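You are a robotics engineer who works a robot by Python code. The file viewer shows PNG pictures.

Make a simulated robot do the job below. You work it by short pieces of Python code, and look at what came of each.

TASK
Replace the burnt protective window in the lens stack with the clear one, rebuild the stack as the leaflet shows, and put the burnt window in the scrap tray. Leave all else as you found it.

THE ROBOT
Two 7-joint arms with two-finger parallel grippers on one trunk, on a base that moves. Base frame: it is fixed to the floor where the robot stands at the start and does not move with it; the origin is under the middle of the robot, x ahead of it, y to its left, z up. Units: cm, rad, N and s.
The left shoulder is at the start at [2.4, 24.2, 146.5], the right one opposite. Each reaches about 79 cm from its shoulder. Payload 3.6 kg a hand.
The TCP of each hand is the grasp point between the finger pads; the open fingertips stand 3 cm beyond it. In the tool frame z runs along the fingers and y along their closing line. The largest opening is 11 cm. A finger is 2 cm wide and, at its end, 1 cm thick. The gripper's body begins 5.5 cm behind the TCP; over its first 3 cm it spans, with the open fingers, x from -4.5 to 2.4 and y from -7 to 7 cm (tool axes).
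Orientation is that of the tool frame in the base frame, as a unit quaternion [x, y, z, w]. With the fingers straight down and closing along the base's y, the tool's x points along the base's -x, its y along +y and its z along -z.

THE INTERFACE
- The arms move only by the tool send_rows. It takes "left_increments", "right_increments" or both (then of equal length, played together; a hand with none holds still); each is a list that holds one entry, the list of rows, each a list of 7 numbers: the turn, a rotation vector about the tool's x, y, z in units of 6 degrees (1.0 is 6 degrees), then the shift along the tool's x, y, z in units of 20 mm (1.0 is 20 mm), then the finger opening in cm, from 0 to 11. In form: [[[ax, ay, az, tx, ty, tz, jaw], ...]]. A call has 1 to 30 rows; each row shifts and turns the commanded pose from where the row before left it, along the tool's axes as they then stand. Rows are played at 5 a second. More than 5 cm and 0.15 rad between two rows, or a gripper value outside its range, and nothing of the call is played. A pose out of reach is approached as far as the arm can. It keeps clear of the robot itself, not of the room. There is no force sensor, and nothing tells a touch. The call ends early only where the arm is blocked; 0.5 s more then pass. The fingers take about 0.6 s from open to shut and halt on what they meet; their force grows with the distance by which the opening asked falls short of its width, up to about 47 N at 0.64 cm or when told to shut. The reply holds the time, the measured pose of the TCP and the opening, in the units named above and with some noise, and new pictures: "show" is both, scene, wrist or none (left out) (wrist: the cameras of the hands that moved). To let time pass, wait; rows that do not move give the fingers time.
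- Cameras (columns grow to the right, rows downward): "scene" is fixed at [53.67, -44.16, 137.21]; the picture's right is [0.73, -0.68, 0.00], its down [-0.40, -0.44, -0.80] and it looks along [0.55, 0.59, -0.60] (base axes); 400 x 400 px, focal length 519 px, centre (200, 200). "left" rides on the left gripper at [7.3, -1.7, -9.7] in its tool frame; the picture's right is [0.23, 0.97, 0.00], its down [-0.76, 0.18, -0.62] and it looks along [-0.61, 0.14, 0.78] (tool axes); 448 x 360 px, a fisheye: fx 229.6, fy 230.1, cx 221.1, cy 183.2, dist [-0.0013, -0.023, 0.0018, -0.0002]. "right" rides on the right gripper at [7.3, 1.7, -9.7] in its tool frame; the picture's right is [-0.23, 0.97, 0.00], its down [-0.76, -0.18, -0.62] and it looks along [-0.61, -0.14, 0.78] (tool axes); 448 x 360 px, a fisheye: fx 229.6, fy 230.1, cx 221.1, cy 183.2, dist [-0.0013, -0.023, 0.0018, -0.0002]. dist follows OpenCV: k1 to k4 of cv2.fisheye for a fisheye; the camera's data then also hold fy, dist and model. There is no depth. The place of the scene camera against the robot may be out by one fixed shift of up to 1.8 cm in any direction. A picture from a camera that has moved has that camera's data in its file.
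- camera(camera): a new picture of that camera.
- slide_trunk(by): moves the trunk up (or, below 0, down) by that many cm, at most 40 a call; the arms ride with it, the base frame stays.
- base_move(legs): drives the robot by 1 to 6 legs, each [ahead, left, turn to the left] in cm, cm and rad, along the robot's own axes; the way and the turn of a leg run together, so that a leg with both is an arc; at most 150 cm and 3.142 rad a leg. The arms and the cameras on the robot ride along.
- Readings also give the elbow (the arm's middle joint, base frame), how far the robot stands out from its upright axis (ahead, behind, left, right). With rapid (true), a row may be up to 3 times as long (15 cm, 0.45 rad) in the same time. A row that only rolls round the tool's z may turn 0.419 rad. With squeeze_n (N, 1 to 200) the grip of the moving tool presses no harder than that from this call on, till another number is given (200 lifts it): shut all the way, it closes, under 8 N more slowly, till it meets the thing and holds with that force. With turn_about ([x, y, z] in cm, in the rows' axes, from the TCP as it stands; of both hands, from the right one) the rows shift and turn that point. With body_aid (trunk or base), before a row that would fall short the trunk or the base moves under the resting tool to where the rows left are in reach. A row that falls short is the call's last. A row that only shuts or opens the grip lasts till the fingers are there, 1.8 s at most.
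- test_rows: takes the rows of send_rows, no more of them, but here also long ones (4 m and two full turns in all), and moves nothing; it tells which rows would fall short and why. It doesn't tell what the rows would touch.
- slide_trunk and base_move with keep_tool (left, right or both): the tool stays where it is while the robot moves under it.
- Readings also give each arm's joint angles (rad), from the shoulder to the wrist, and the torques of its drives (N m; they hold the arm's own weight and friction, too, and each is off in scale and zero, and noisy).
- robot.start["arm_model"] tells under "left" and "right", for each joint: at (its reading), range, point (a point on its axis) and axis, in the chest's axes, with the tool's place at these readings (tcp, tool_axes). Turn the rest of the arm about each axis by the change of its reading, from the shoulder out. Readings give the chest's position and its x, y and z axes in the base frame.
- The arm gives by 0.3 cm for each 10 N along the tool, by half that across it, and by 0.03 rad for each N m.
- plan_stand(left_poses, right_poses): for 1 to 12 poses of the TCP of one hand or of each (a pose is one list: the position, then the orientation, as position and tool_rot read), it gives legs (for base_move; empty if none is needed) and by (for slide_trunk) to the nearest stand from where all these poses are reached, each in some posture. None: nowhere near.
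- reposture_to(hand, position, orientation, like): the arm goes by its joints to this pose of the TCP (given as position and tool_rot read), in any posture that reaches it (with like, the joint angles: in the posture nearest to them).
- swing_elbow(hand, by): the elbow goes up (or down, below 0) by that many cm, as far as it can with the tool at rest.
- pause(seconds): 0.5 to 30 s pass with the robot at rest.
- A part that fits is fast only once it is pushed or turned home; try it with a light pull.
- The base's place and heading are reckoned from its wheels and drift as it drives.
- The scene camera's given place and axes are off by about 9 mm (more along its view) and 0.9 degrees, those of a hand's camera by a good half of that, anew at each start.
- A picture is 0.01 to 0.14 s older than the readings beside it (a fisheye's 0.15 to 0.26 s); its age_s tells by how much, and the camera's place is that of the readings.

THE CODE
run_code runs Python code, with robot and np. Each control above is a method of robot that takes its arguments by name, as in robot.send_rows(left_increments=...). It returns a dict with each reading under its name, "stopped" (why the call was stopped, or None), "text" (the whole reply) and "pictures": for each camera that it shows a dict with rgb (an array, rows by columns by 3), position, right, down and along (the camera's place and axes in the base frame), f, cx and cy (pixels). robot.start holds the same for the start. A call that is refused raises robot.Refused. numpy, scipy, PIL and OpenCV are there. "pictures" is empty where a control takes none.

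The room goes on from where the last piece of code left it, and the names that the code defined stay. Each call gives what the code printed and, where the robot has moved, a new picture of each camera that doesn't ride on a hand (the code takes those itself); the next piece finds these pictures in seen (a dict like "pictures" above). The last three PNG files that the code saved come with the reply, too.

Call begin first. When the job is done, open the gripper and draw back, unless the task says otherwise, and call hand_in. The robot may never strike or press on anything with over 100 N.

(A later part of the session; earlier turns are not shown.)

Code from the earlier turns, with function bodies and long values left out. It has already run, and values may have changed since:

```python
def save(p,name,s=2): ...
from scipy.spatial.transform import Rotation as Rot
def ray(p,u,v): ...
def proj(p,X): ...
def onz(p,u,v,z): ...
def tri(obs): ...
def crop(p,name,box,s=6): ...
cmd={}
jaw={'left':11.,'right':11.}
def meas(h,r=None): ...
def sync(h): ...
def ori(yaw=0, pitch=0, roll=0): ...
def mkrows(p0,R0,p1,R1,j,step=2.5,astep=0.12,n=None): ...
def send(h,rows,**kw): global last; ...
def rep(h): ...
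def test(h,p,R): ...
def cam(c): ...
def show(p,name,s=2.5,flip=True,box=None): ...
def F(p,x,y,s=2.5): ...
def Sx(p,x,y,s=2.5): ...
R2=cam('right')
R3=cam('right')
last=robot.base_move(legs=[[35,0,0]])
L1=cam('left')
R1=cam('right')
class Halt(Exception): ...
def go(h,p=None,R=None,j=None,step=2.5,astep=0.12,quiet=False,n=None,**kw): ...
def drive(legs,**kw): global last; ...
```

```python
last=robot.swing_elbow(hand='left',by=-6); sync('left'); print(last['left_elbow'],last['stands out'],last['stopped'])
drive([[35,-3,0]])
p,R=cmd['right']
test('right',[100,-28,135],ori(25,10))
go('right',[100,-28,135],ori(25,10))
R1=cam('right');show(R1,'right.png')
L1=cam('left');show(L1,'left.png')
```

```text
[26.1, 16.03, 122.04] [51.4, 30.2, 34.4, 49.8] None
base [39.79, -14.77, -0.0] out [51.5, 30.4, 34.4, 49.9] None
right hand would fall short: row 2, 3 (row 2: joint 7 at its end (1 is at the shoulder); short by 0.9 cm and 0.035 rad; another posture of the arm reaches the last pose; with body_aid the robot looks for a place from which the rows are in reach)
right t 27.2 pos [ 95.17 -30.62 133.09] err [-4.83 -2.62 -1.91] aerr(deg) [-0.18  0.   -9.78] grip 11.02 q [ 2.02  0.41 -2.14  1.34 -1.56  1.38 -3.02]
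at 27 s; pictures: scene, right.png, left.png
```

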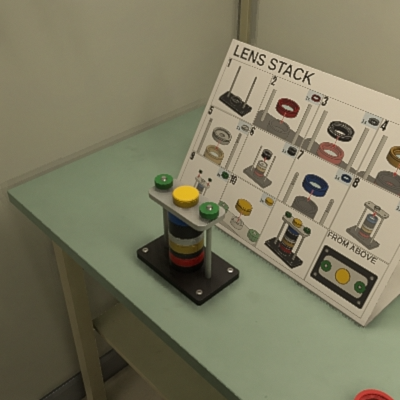

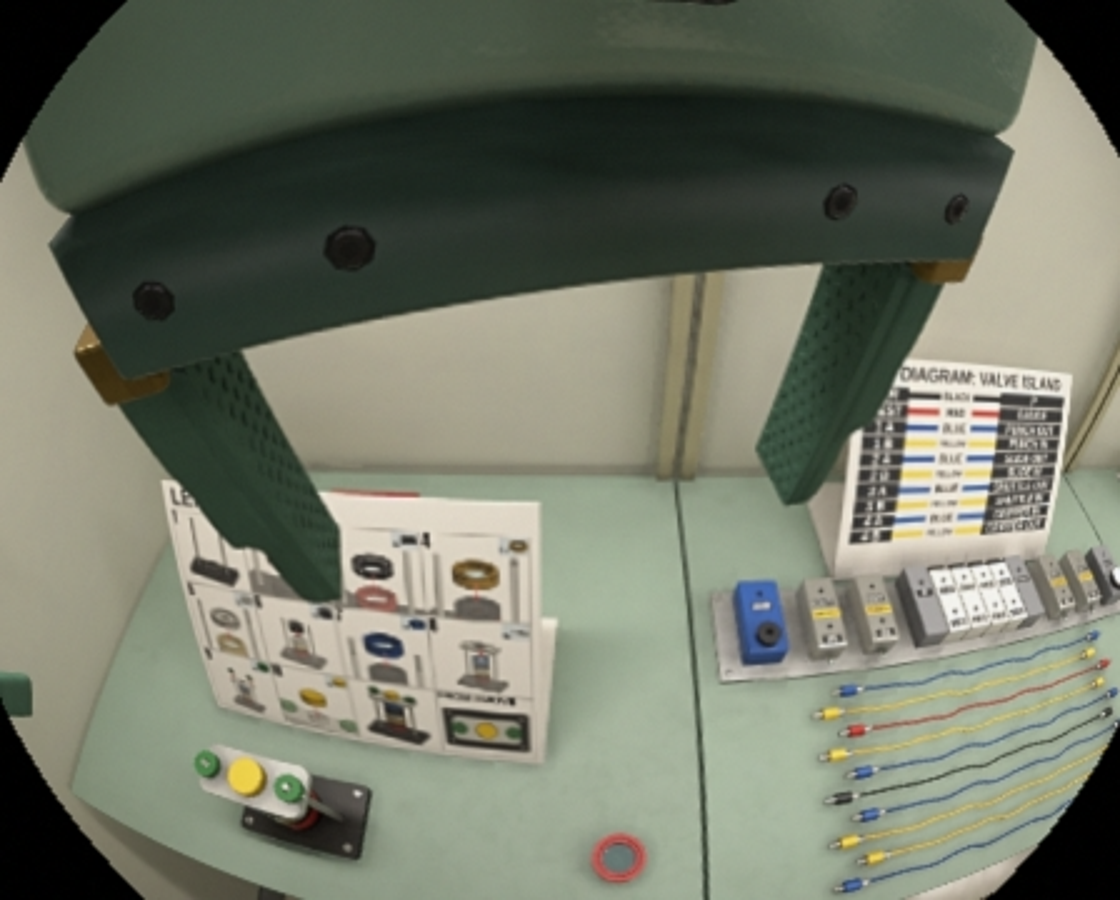

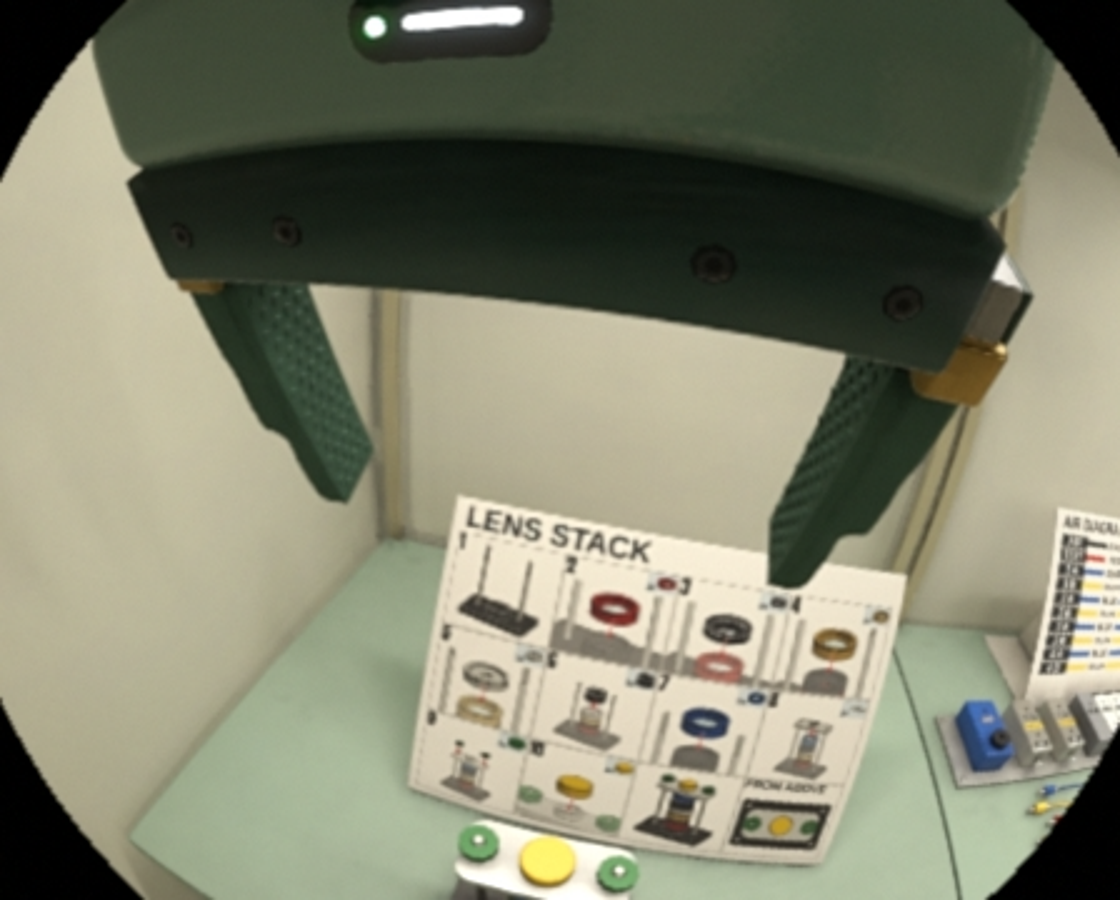

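```python
print(last['text'])
sync('right')
def go(h,p=None,R=None,j=None,step=2.5,astep=0.12,quiet=False,n=None,tol=0.9,pre=True,**kw):
    p0,R0=cmd[h]
    p=p0 if p is None else np.array(p,float); R=R0 if R is None else R
    if j is not None: jaw[h]=j
    rows=mkrows(p0,R0,p,R,jaw[h],step,astep,n)
    if pre:
        t=robot.test_rows(**{h+'_increments':[mkrows(p0,R0,p,R,jaw[h],step=4,astep=0.15)[:30]]})['text']
        if 'every row is in reach' not in t:
            print('NOT MOVED:',t); raise Halt()
    ok=send(h,rows,**kw)
    cmd[h]=(p,R)
    mp,mR=meas(h)
    bad=np.linalg.norm(mp-p)>tol or (mR*R.inv()).magnitude()>0.05
    if not quiet or not ok or bad: rep(h)
    if not ok or bad:
        print(last['text']); sync(h); raise Halt()
go('right',[108,-22,130],ori(0,5))
R2=cam('right');show(R2,'right.png')
```

```text
time_s: 27.2
left_position: [87.99, 1.02, 124.86]
left_tool_rot: [0.001, 0.966, 0.001, 0.258]
left_grip_width: 11.0
left_joint angles: [0.576, 0.166, -0.417, 1.993, 1.218, -2.569, 1.52]
left_joint torques: [12.29, -0.94, 2.75, 4.4, -0.2, -0.02, 0.0]
left_elbow: [61.28, 13.32, 121.85]
right_position: [95.17, -30.62, 133.09]
right_tool_rot: [-0.132, 0.987, 0.01, 0.086]
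right_grip_width: 11.02
right_joint angles: [2.016, 0.407, -2.136, 1.339, -1.562, 1.384, -3.018]
right_joint torques: [16.21, 0.05, 5.53, -1.97, -0.25, -0.09, 0.08]
right_elbow: [69.93, -48.9, 157.57]
right hand out of reach, approached as far as the arm can: row 4 (row 4: joint 7 at its end (1 is at the shoulder); short by 1.0 cm and 0.035 rad)
right joints allow a turn about the tool's z of: [5.934, 0.0]
trunk travel left (down, up): [-57.9, 18.4]
robot x, y, heading: [39.78, -14.76, -0.0]
stands out: [59.1, 30.4, 34.5, 42.0]
chest position: [40.18, -14.63, 146.61]
chest axes: [[1.0, -0.0003, -0.0098], [0.0003, 1.0, -0.0008], [0.0098, 0.0008, 1.0]]
NOT MOVED: right hand would fall short: row 1, 2, 3, 4 (row 1: joint 7 at its end (1 is at the shoulder); short by 3.3 cm and 0.052 rad; no clear posture reaches the last pose from here; it does with the base 20.0 cm ahead and 0.0 to the left; with body_aid the robot looks for a place from which the rows are in reach)
Traceback (most recent call last):
  File "code10", line 20, in <module>
    go('right',[108,-22,130],ori(0,5))
    ~~^^^^^^^^^^^^^^^^^^^^^^^^^^^^^^^^
  File "code10", line 12, in go
    print('NOT MOVED:',t); raise Halt()
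                           ^^^^^^^^^^^^
Halt
at 27 s; pictures: scene
```

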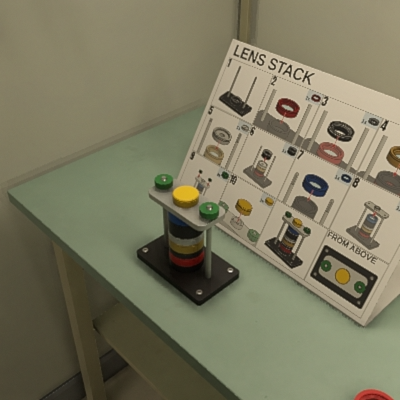

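```python
for z in (81,84,88): print(z,onz(*F(R1,420,494),z),onz(*F(R1,330,491),z))
print('back edge',onz(*F(R1,677,481),81),onz(*F(R1,400,472),81))
AM=robot.start['arm_model']
def fk(h,q,full=False):
    m=AM[h]; T=np.eye(4); pts=[]
    for i in range(7):
        a=np.array(m['axis'][i]);a=a/np.linalg.norm(a);pt=np.array(m['point'][i])
        pts.append(T[:3,:3]@pt+T[:3,3])
        Ri=Rot.from_rotvec(a*(q[i]-m['at'][i])).as_matrix();Ti=np.eye(4);Ti[:3,:3]=Ri;Ti[:3,3]=pt-Ri@pt
        T=T@Ti
    p=T[:3,:3]@np.array(m['tcp'])+T[:3,3]; R=T[:3,:3]@np.array(m['tool_axes']).T
    return (p,R,np.array(pts)) if full else (p,R)
def chest(r=None):
    r=r or last
    return np.array(r['chest position']),np.array(r['chest axes']).T
for h in('left','right'):
    c,C=chest();p,R=fk(h,last[h+'_joint angles']);print(c+C@p,last[h+'_position'])
from scipy.optimize import least_squares
def ik(h,p,R,q0,c=None,w=0.02):
    cc,C=chest()
    if c is not None: cc=np.array(c,float)
    pl=C.T@(np.array(p)-cc);Rl=C.T@R.as_matrix()
    lo,hi=np.array(AM[h]['range']).T
    q0=np.clip(q0,lo+0.02,hi-0.02)
    def f(q):
        a,b=fk(h,q); return np.r_[a-pl,20*Rot.from_matrix(b@Rl.T).as_rotvec(),w*(q-q0)]
    s=least_squares(f,q0,bounds=(lo+0.01,hi-0.01))
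    e=np.linalg.norm(s.fun[:6]); el=cc+C@fk(h,s.x,True)[2][3]
    return s.x,e,el
rng=np.random.default_rng(0)
def iks(h,p,R,c=None,n=14):
    lo,hi=np.array(AM[h]['range']).T;out=[]
    for i in range(n):
        q,e,el=ik(h,p,R,rng.uniform(lo*0.8,hi*0.8),c)
        if e<0.1: out.append((min((q-lo).min(),(hi-q).min()),q,el))
    out.sort(key=lambda t:-t[0]);return out
for m,q,el in iks('right',[92,-10,100],ori(0,0),c=[48,-10,135]): print(round(m,2),q,el)
```

```text
81 [142.49  -4.96  81.  ] [142.68  10.26  81.  ]
84 [139.7   -6.26  84.  ] [139.89   8.2   84.  ]
88 [136.  -8.  88.] [136.17   5.46  88.  ]
back edge [145.29 -43.05  81.  ] [147.09  -0.59  81.  ]
[ 87.85   1.1  124.98] [87.99, 1.02, 124.86]
[ 95.15 -30.59 133.25] [95.17, -30.62, 133.09]
0.52 [ 1.06  0.12 -1.34  1.31  1.66 -1.93  1.76] [ 77.5  -35.02 120.13]
0.5 [ 1.44  0.1  -1.92  1.31 -2.02  1.41 -2.29] [ 80.84 -34.41 129.81]
0.42 [ 1.58  0.03 -2.14  1.31 -1.73  1.2  -2.23] [ 81.2  -32.54 133.59]
0.07 [ 1.78 -0.16 -2.5   1.31 -1.19  0.88 -2.27] [ 80.36 -27.62 138.79]
0.01 [ 0.53 -0.39 -0.31  1.31  0.81 -2.5   1.39] [ 66.46 -21.46 111.63]
0.01 [ 0.53 -0.39 -0.31  1.31  1.98  2.5   2.56] [ 66.47 -21.46 111.63]
0.01 [ 0.53 -0.39 -0.31  1.31  0.81 -2.5   1.39] [ 66.46 -21.46 111.63]
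0.01 [ 1.81 -0.19 -2.56  1.31  2.49 -0.84  1.27] [ 80.04 -26.63 139.45]
at 27 s; pictures: none, as the robot has not moved
```

```python
go('right',[95,-30,133],ori(0,20))
go('right',[108,-30,140],ori(-5,30))
R2=cam('right');show(R2,'right.png')
```

```text
right t 28.4 pos [ 95.11 -30.1  132.98] err [ 0.11 -0.1  -0.02] aerr(deg) [ 0.25 -0.15 -0.07] grip 11.02 q [ 2.06  0.44 -2.16  1.53 -1.75  1.23 -2.46]
right t 30.7 pos [108.01 -30.15 140.01] err [ 0.01 -0.15  0.01] aerr(deg) [ 0.08 -0.16 -0.2 ] grip 11.02 q [ 1.94  0.15 -2.1   0.75 -1.67  1.29 -2.83]
at 31 s; pictures: scene, right.png
```

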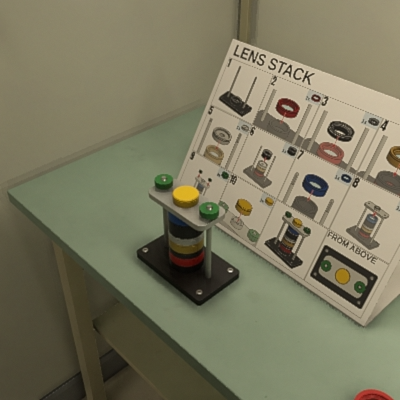

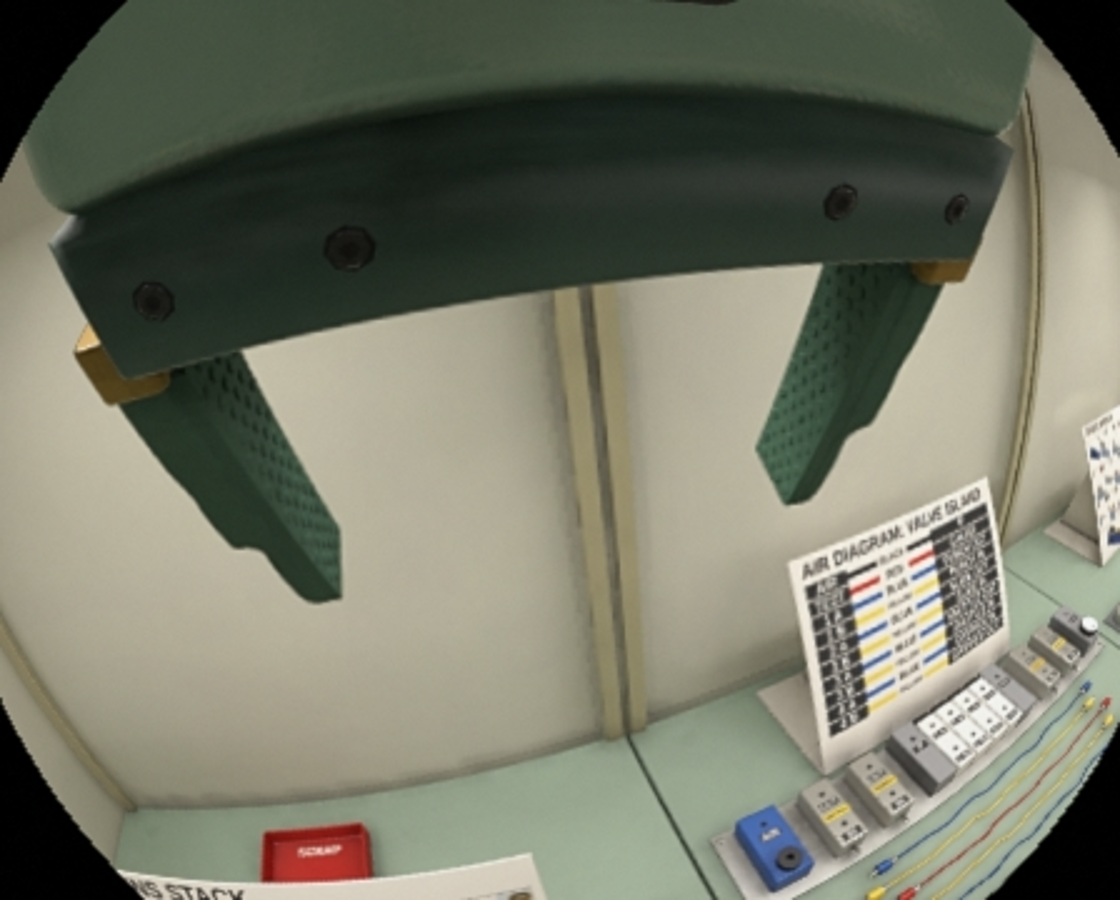

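```python
print(tri([F(R1,420,494),F(R2,366,823)]))
for z in (81,84): print(z,[onz(*F(R2,x,y),z) for x,y in [(366,823),(264,830),(373,877),(261,881),(320,851)]])
print('leaflet TR',tri([F(R1,541,503),F(R2,531,854),F(L1,907,575)]))
for pitch in (0,20,40):
  for h in('left','right'):
    r=robot.plan_stand(**{h+'_poses':[[134,1,88,*ori(0,pitch).as_quat()]]})
    print(pitch,h,r['text'])
```

```text
(array([138.13,  -7.1 ,  85.72]), [array([-0.2,  0.1]), array([ 0.2, -0.1])])
81 [array([141.45,  -5.57,  81.  ]), array([142.05,   9.83,  81.  ]), array([132.7 ,  -5.85,  81.  ]), array([133.3 ,   9.96,  81.  ]), array([137.7 ,   1.17,  81.  ])]
84 [array([139.36,  -6.59,  84.  ]), array([139.93,   8.09,  84.  ]), array([131.02,  -6.86,  84.  ]), array([131.6 ,   8.21,  84.  ]), array([135.79,  -0.17,  84.  ])]
leaflet TR (array([118.69, -26.24, 105.62]), [array([ 1.3, -0.3]), array([0.3, 1.6]), array([-0.9, -1.1])])
0 left legs: [[30.0, 0.0, 0.0], [0.0, 0.0, -0.524]]
by: -30.0
0 right legs: [[30.0, 22.5, 0.0], [0.0, 0.0, 0.524]]
by: -30.0
20 left legs: [[22.5, 0.0, 0.0], [0.0, 0.0, -0.262]]
by: -40.0
20 right legs: [[30.0, 22.5, 0.0], [0.0, 0.0, 0.262]]
by: -30.0
40 left legs: [[22.5, -7.5, 0.0]]
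by: -40.0
40 right legs: [[22.5, 15.0, 0.0], [0.0, 0.0, 0.262]]
by: -40.0
at 31 s; pictures: scene
```

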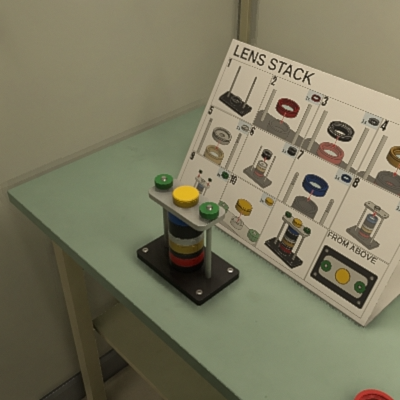

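```python
go('right',[92,-32,128],ori(-5,10))
go('right',[70,-35,108],ori(-10,-30))
R3=cam('right');show(R3,'right.png')
print(last['text'])
```

```text
right t 33.0 pos [ 92.09 -32.21 127.94] err [ 0.09 -0.21 -0.06] aerr(deg) [ 0.1  -0.23 -0.17] grip 11.02 q [ 1.99  0.47 -2.19  1.54 -1.69  1.28 -2.46]
right t 35.9 pos [ 69.94 -35.   107.9 ] err [-0.06  0.   -0.1 ] aerr(deg) [ 0.04 -0.12  0.01] grip 11.02 q [ 1.51  0.64 -2.24  1.73 -1.55  1.27 -2.47]
time_s: 35.9
left_position: [87.95, 0.87, 124.88]
left_tool_rot: [0.001, 0.966, 0.001, 0.258]
left_grip_width: 11.0
left_joint angles: [0.572, 0.171, -0.422, 1.991, 1.206, -2.548, 1.51]
left_joint torques: [11.78, -0.36, 2.73, 4.18, -0.2, 0.07, -0.03]
left_elbow: [60.68, 13.49, 122.5]
right_position: [69.94, -35.0, 107.9]
right_tool_rot: [0.084, 0.963, 0.023, -0.257]
right_grip_width: 11.02
right_joint angles: [1.511, 0.641, -2.243, 1.731, -1.548, 1.274, -2.471]
right_joint torques: [12.3, 0.45, 4.98, 1.88, 0.19, 0.39, 0.02]
right_elbow: [67.99, -55.69, 143.1]
right joints allow a turn about the tool's z of: [5.411, -0.524]
trunk travel left (down, up): [-57.9, 18.4]
robot x, y, heading: [39.79, -14.77, -0.0]
stands out: [50.5, 30.4, 34.6, 48.8]
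chest position: [40.31, -14.76, 146.84]
chest axes: [[1.0, -0.0004, -0.0098], [0.0004, 1.0, -0.0001], [0.0098, 0.0, 1.0]]
at 36 s; pictures: scene, right.png
```

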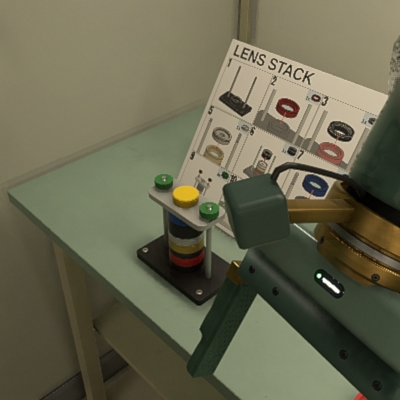

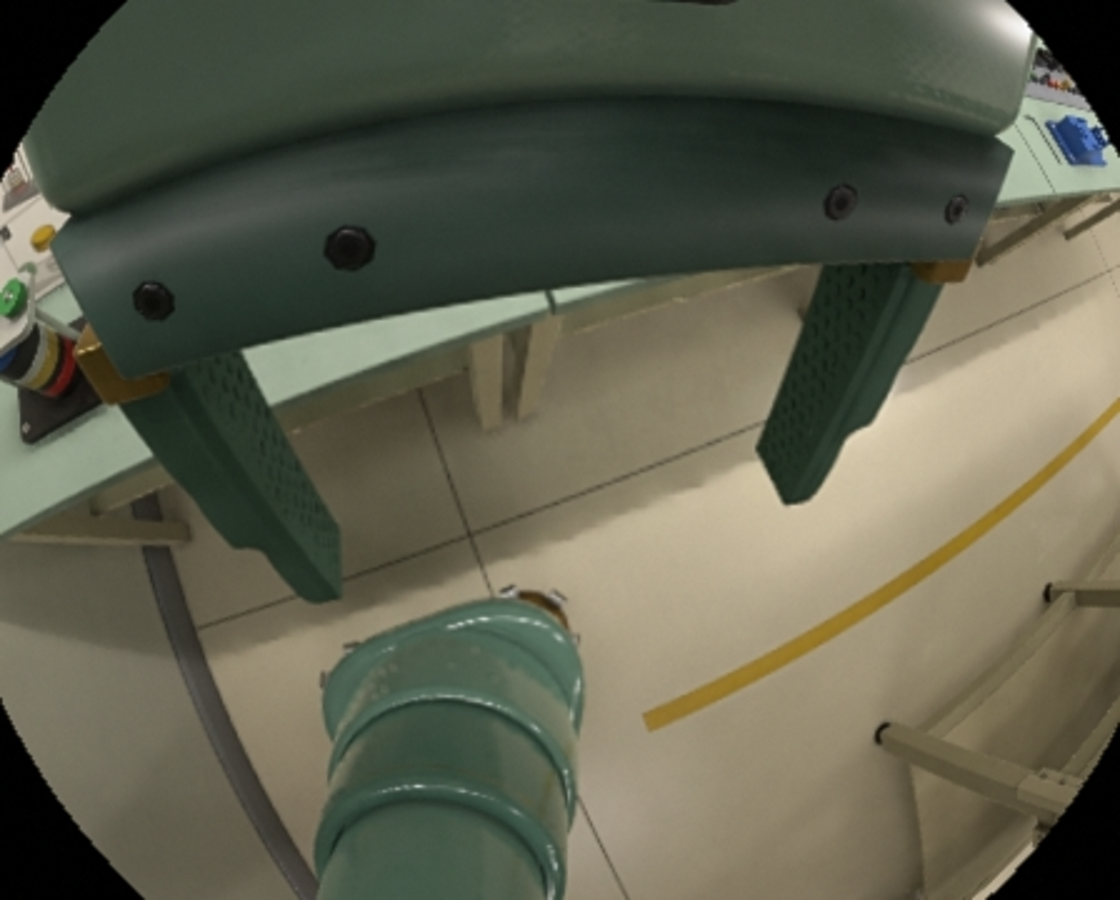

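```python
print(R3['position'])
print('leg',onz(*F(R3,490,430),0),onz(*F(R3,190,535),0))
for z in (0,8,16,25): print(z,'wheel',onz(*F(R3,510,587),z),onz(*F(R3,562,596),z),onz(*F(R3,350,645),z),'body front',onz(*F(R3,420,620),z))
for z in (15,25,35): print(z,'shelf',onz(*F(R3,400,397),z),onz(*F(R3,300,430),z))
print('edge',onz(*F(R3,400,360),78))
show(R3,'right.png',s=6,box=(190,0,340,210))
```

```text
[ 68.87 -33.   120.04]
leg [ 90.48 -38.41   0.  ] [92.34 35.79  0.  ]
0 wheel [ 58.18 -30.67   0.  ] [ 52.45 -40.08   0.  ] [57.95  6.22  0.  ] body front [ 58.16 -10.4    0.  ]
8 wheel [ 58.89 -30.82   8.  ] [ 53.54 -39.61   8.  ] [58.67  3.61  8.  ] body front [ 58.88 -11.9    8.  ]
16 wheel [ 59.6  -30.98  16.  ] [ 54.63 -39.14  16.  ] [59.4  1.  16. ] body front [ 59.59 -13.41  16.  ]
25 wheel [ 60.4  -31.15  25.  ] [ 55.87 -38.61  25.  ] [60.22 -1.94 25.  ] body front [ 60.39 -15.1   25.  ]
15 shelf [ 99.67 -23.79  15.  ] [100.67  -3.    15.  ]
25 shelf [ 96.73 -24.67  25.  ] [97.64 -5.86 25.  ]
35 shelf [ 93.8  -25.54  35.  ] [94.61 -8.71 35.  ]
edge [ 83.99 -30.19  78.  ]
at 36 s; pictures: right.png
```

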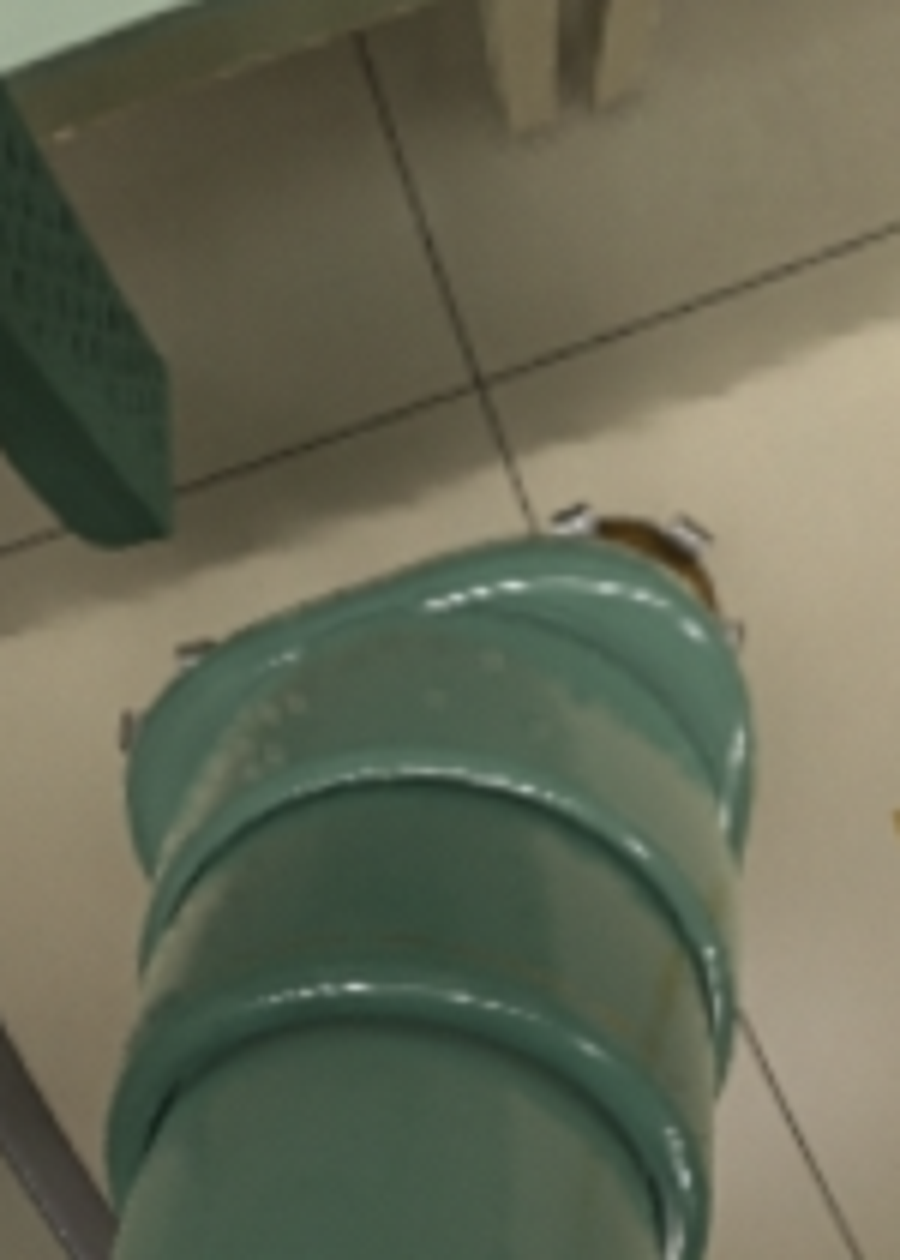

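```python
sync('left')
go('right',[75,-38,122],ori(0,10))
go('left',[80,8,120],ori(0,20))
print(last['left_elbow'],last['stands out'])
drive([[12,-4,0]])
last=robot.slide_trunk(by=-10); sync('left');sync('right'); print(last['text'])
```

```text
right t 37.8 pos [ 74.83 -38.19 121.99] err [-0.17 -0.19 -0.01] aerr(deg) [ 0.47 -0.21 -0.07] grip 11.02 q [ 1.94  0.95 -2.21  2.3  -2.21  1.33 -2.15]
left t 39.2 pos [ 79.88   8.11 120.  ] err [-0.12  0.11  0.  ] aerr(deg) [ 0.02 -0.28 -0.11] grip 11.0 q [ 0.42  0.56 -0.45  2.21  1.56 -2.51  1.7 ]
[55.54, 25.13, 122.82] [42.3, 30.4, 47.2, 55.4]
base [51.85, -18.65, 0.001] out [42.3, 31.6, 47.1, 55.4] None
time_s: 43.0
left_position: [91.88, 4.17, 110.03]
left_tool_rot: [0.001, 0.984, 0.001, 0.176]
left_grip_width: 11.0
left_joint angles: [0.84, 0.925, -0.998, 2.241, 1.51, -1.983, 1.756]
left_joint torques: [9.58, 4.11, 6.04, 1.79, -0.39, 0.05, -0.08]
left_elbow: [71.08, 28.73, 123.06]
right_position: [86.78, -42.06, 111.91]
right_tool_rot: [0.0, 0.996, 0.002, 0.09]
right_grip_width: 11.02
right_joint angles: [1.78, 1.021, -1.998, 2.337, -2.321, 1.501, -2.211]
right_joint torques: [9.43, -1.65, 5.2, 1.3, -0.35, -0.11, 0.08]
right_elbow: [73.63, -68.09, 138.6]
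trunk travel left (down, up): [-47.8, 28.5]
robot x, y, heading: [51.83, -18.64, 0.001]
stands out: [42.2, 31.6, 54.9, 56.3]
chest position: [53.12, -18.75, 136.41]
chest axes: [[0.9994, -0.0004, -0.035], [0.0004, 1.0, 0.0], [0.035, 0.0, 0.9994]]
at 43 s; pictures: scene
```

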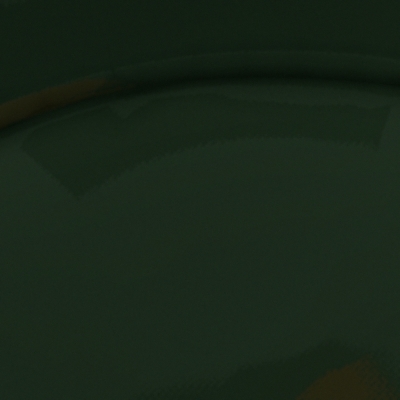

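```python
drive([[0,-3,0]])
go('right',[85,-42,118],ori(0,10))
sol=iks('right',[88,-40,118],ori(20,10))
for m,q,el in sol: print(round(m,2),q,el)
q,e,el=ik('right',[88,-40,118],ori(20,10),np.array([1.2,0.7,-1.3,2.0,1.5,-2.0,1.5]));print(q,e,el)
last=robot.reposture_to(hand='right',position=[88,-40,118],orientation=list(ori(20,10).as_quat()),like=[float(x) for x in q])
sync('right');print(last['text'])
```

```text
base [51.7, -21.99, 0.0] out [42.3, 31.6, 55.0, 56.2] None
right t 45.5 pos [ 84.98 -42.02 117.91] err [-0.02 -0.02 -0.09] aerr(deg) [ 0.12 -0.44 -0.1 ] grip 11.02 q [ 1.9   0.96 -1.89  2.42 -2.19  1.64 -2.16]
0.22 [ 0.96  0.73 -0.81  2.29  2.29 -2.6   1.97] [ 75.88 -65.08 123.19]
0.22 [ 1.02  0.78 -0.89  2.29  2.21 -2.46  1.89] [ 76.01 -65.99 124.85]
0.22 [ 1.28  0.88 -1.19  2.29  2.07 -2.11  1.71] [ 76.27 -68.02 130.39]
[ 1.38  0.9  -1.3   2.29  2.04 -2.01  1.67] 1.8266246229776546e-05 [ 76.32 -68.42 132.31]
time_s: 50.5
left_position: [92.05, 0.99, 110.07]
left_tool_rot: [0.001, 0.984, 0.001, 0.176]
left_grip_width: 11.0
left_joint angles: [0.843, 0.925, -0.997, 2.241, 1.513, -1.984, 1.756]
left_joint torques: [9.17, 3.81, 5.94, 1.8, -0.34, 0.0, -0.07]
left_elbow: [71.33, 26.11, 123.1]
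right_position: [88.01, -39.98, 117.99]
right_tool_rot: [-0.172, 0.981, 0.016, 0.087]
right_grip_width: 11.02
right_joint angles: [1.396, 0.895, -1.318, 2.292, 2.04, -2.0, 1.676]
right_joint torques: [10.85, 0.38, 5.74, 0.96, -0.13, -0.01, 0.05]
right_elbow: [76.29, -68.8, 132.77]
trunk travel left (down, up): [-47.9, 28.4]
robot x, y, heading: [51.7, -21.98, 0.0]
stands out: [42.3, 31.6, 54.9, 53.5]
chest position: [53.22, -21.72, 136.37]
chest axes: [[0.9994, -0.0004, -0.0357], [0.0004, 1.0, 0.0], [0.0357, 0.0, 0.9994]]
at 50 s; pictures: scene
```

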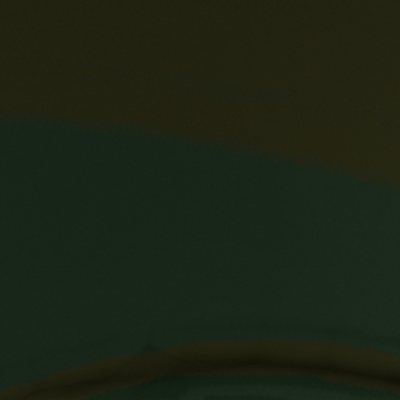

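```python
go('right',[93,-33,100],ori(10,0))
A1=cam('right')
go('right',[94,-33,90],ori(10,0))
A2=cam('right')
show(A1,'a.png');show(A2,'b.png')
L1=cam('left');show(L1,'left.png')
```

```text
right t 52.6 pos [ 92.9  -33.09 100.01] err [-0.1  -0.09  0.01] aerr(deg) [-0.24  0.09  0.33] grip 11.02 q [ 1.05  0.51 -1.41  1.72  1.67 -1.85  1.59]
right t 54.1 pos [ 93.91 -33.11  90.09] err [-0.09 -0.11  0.09] aerr(deg) [-0.24  0.09  0.33] grip 11.02 q [ 0.89  0.41 -1.42  1.42  1.42 -1.61  1.34]
at 54 s; pictures: scene, a.png, b.png, left.png
```

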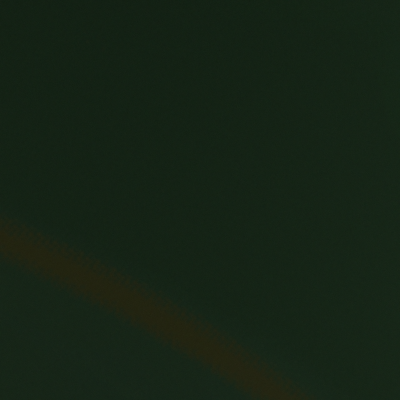

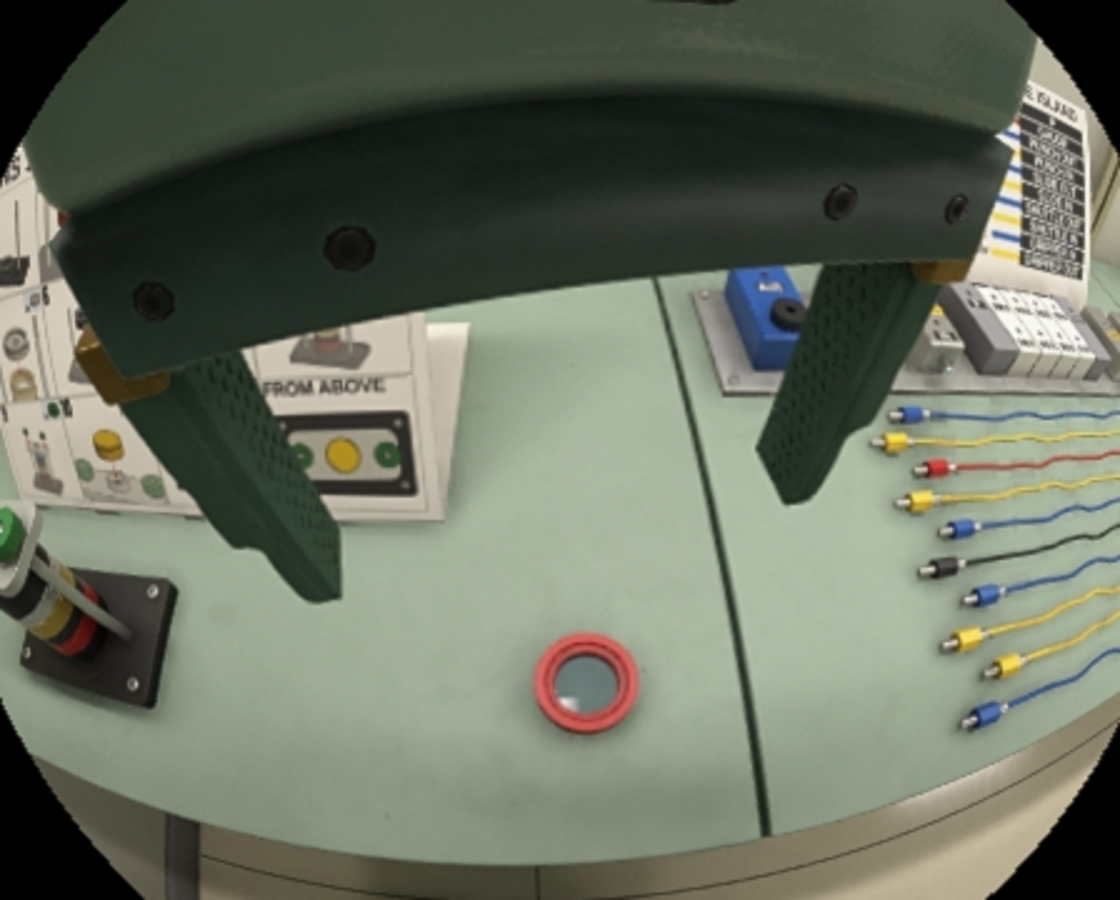

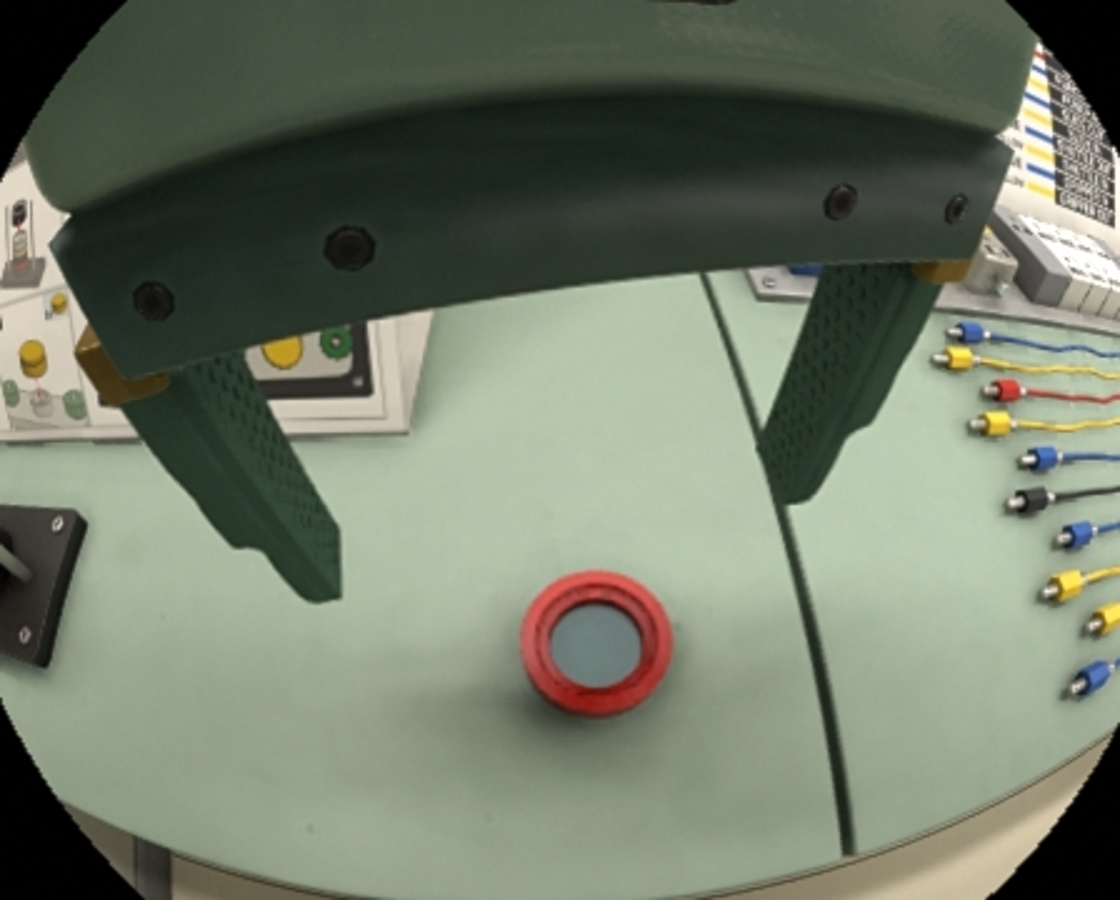

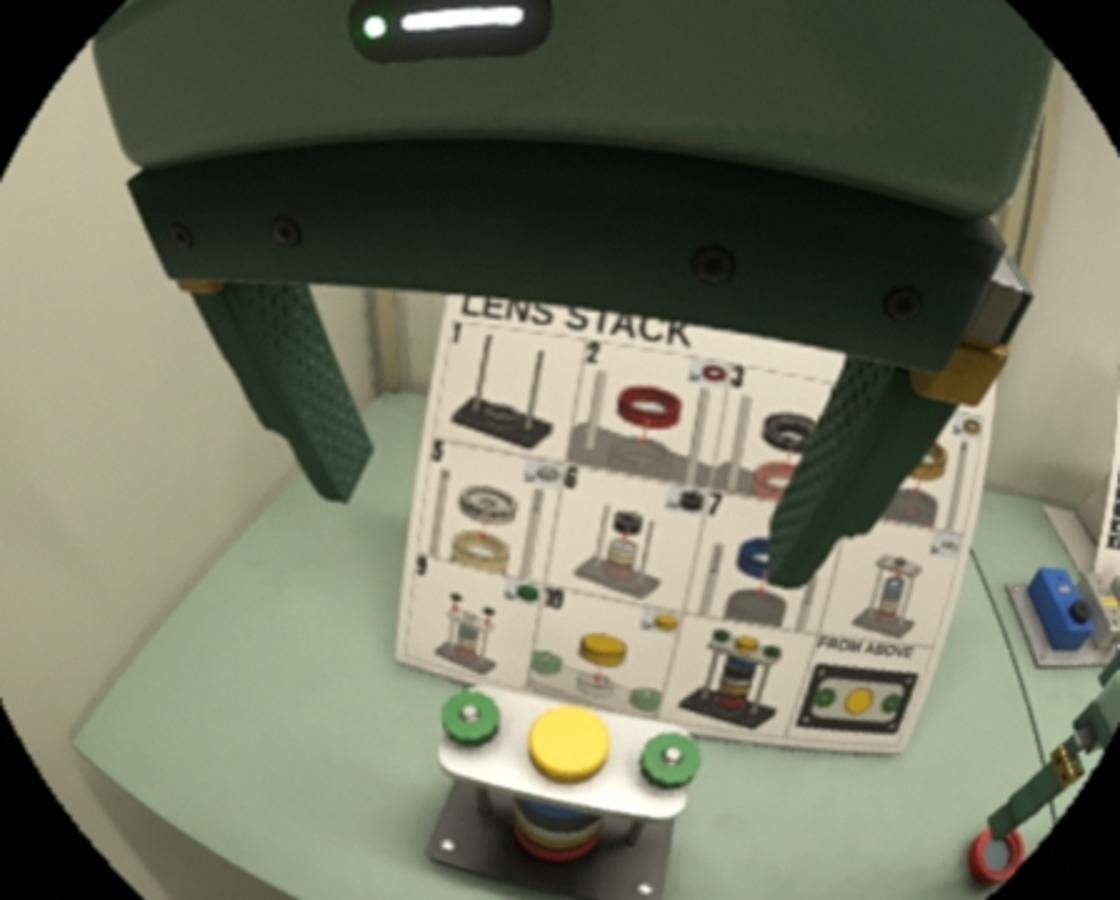

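```python
go('left',[88,18,118],ori(0,20))
print(last['left_elbow'],last['stands out'])
go('right',[94,-30,108],ori(0,20))
go('right',[104,-17,109],ori(0,35))
B1=cam('right')
go('right',[104,-5,109],ori(0,35))
B2=cam('right')
show(B1,'a.png',s=4,box=(60,0,380,260));show(B2,'b.png',s=4,box=(60,0,380,260))
```

```text
left t 56.1 pos [ 87.86  17.88 118.1 ] err [-0.14 -0.12  0.1 ] aerr(deg) [ 0.04 -0.28 -0.23] grip 11.0 q [ 0.76  1.61 -0.76  2.28  1.76 -1.48  1.15]
[57.17, 33.9, 137.5] [47.6, 31.6, 62.1, 40.9]
right t 58.8 pos [ 93.95 -30.03 108.14] err [-0.05 -0.03  0.14] aerr(deg) [-0.25  0.19  0.07] grip 11.02 q [ 1.15  0.49 -1.41  1.99  1.49 -1.99  2.07]
right t 60.7 pos [103.81 -16.87 108.89] err [-0.19  0.13 -0.11] aerr(deg) [-0.29  0.45  0.15] grip 11.02 q [ 1.19  0.04 -1.43  1.42  1.11 -1.79  1.9 ]
right t 62.2 pos [103.9   -5.   108.94] err [-0.1   0.   -0.06] aerr(deg) [-0.18  0.34  0.18] grip 11.02 q [ 1.22 -0.4  -1.43  0.85  1.02 -1.63  1.78]
at 62 s; pictures: scene, a.png, b.png
```

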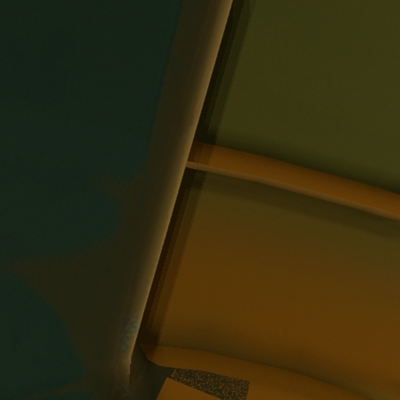

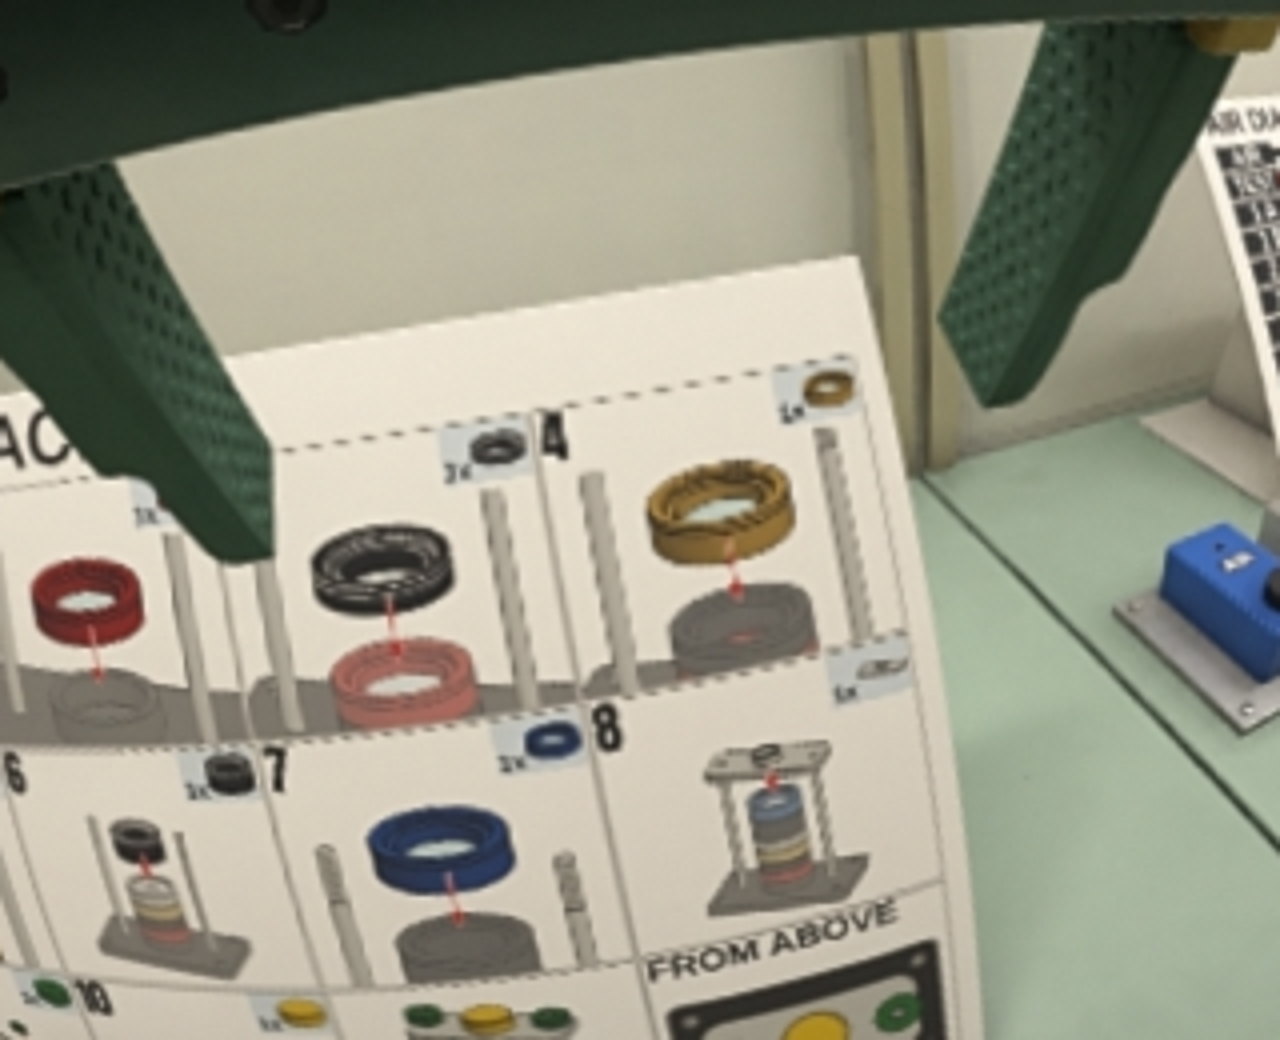

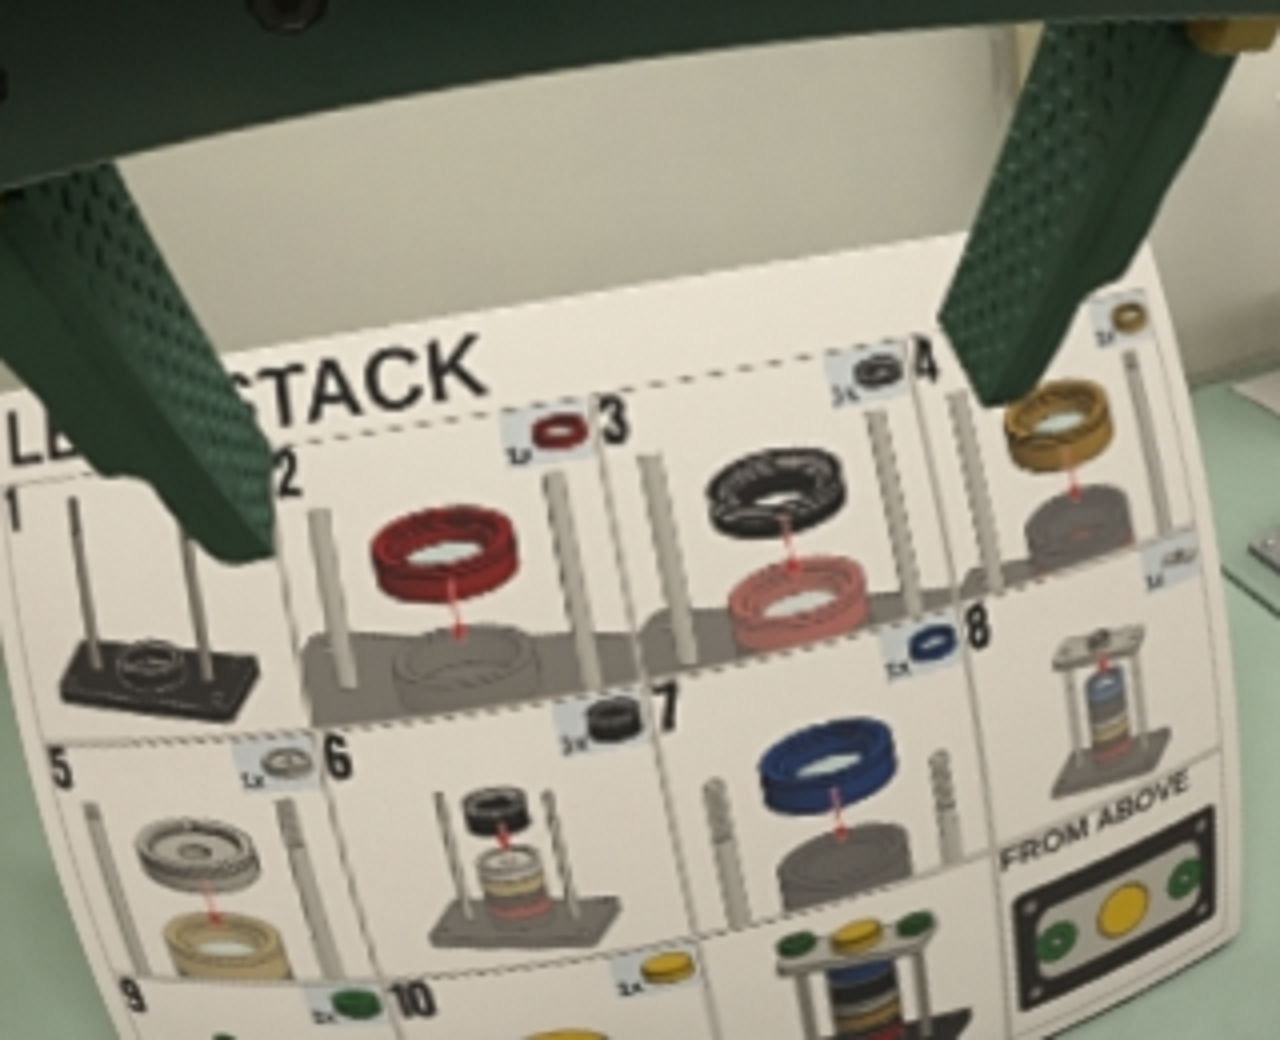

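```python
go('right',[101,-17,108],ori(0,35))
go('right',[99,-16,95],ori(15,35))
B3=cam('right')
show(B3,'a.png',s=4,box=(100,30,420,260))
go('right',[92,-20,100],ori(20,35))
go('right',[85,-10,96],ori(50,35))
B4=cam('right')
show(B4,'b.png')
```

```text
right t 63.6 pos [100.95 -16.86 107.95] err [-0.05  0.14 -0.05] aerr(deg) [-0.1   0.2   0.33] grip 11.02 q [ 1.15  0.07 -1.45  1.54  1.1  -1.87  2.01]
right t 65.3 pos [ 98.78 -16.07  94.85] err [-0.22 -0.07 -0.15] aerr(deg) [-0.08  0.5  -0.06] grip 11.02 q [ 0.99  0.09 -1.64  1.37  0.76 -1.34  1.69]
right t 66.5 pos [ 91.94 -20.05  99.85] err [-0.06 -0.05 -0.15] aerr(deg) [ 0.11  0.17 -0.15] grip 11.02 q [ 1.01  0.3  -1.65  1.87  0.83 -1.59  1.83]
right t 68.3 pos [ 84.9  -10.07  95.89] err [-0.1  -0.07 -0.11] aerr(deg) [-0.22  0.27 -0.18] grip 11.02 q [ 1.    0.11 -1.81  1.72  0.73 -1.23  1.4 ]
at 68 s; pictures: scene, a.png, b.png
```

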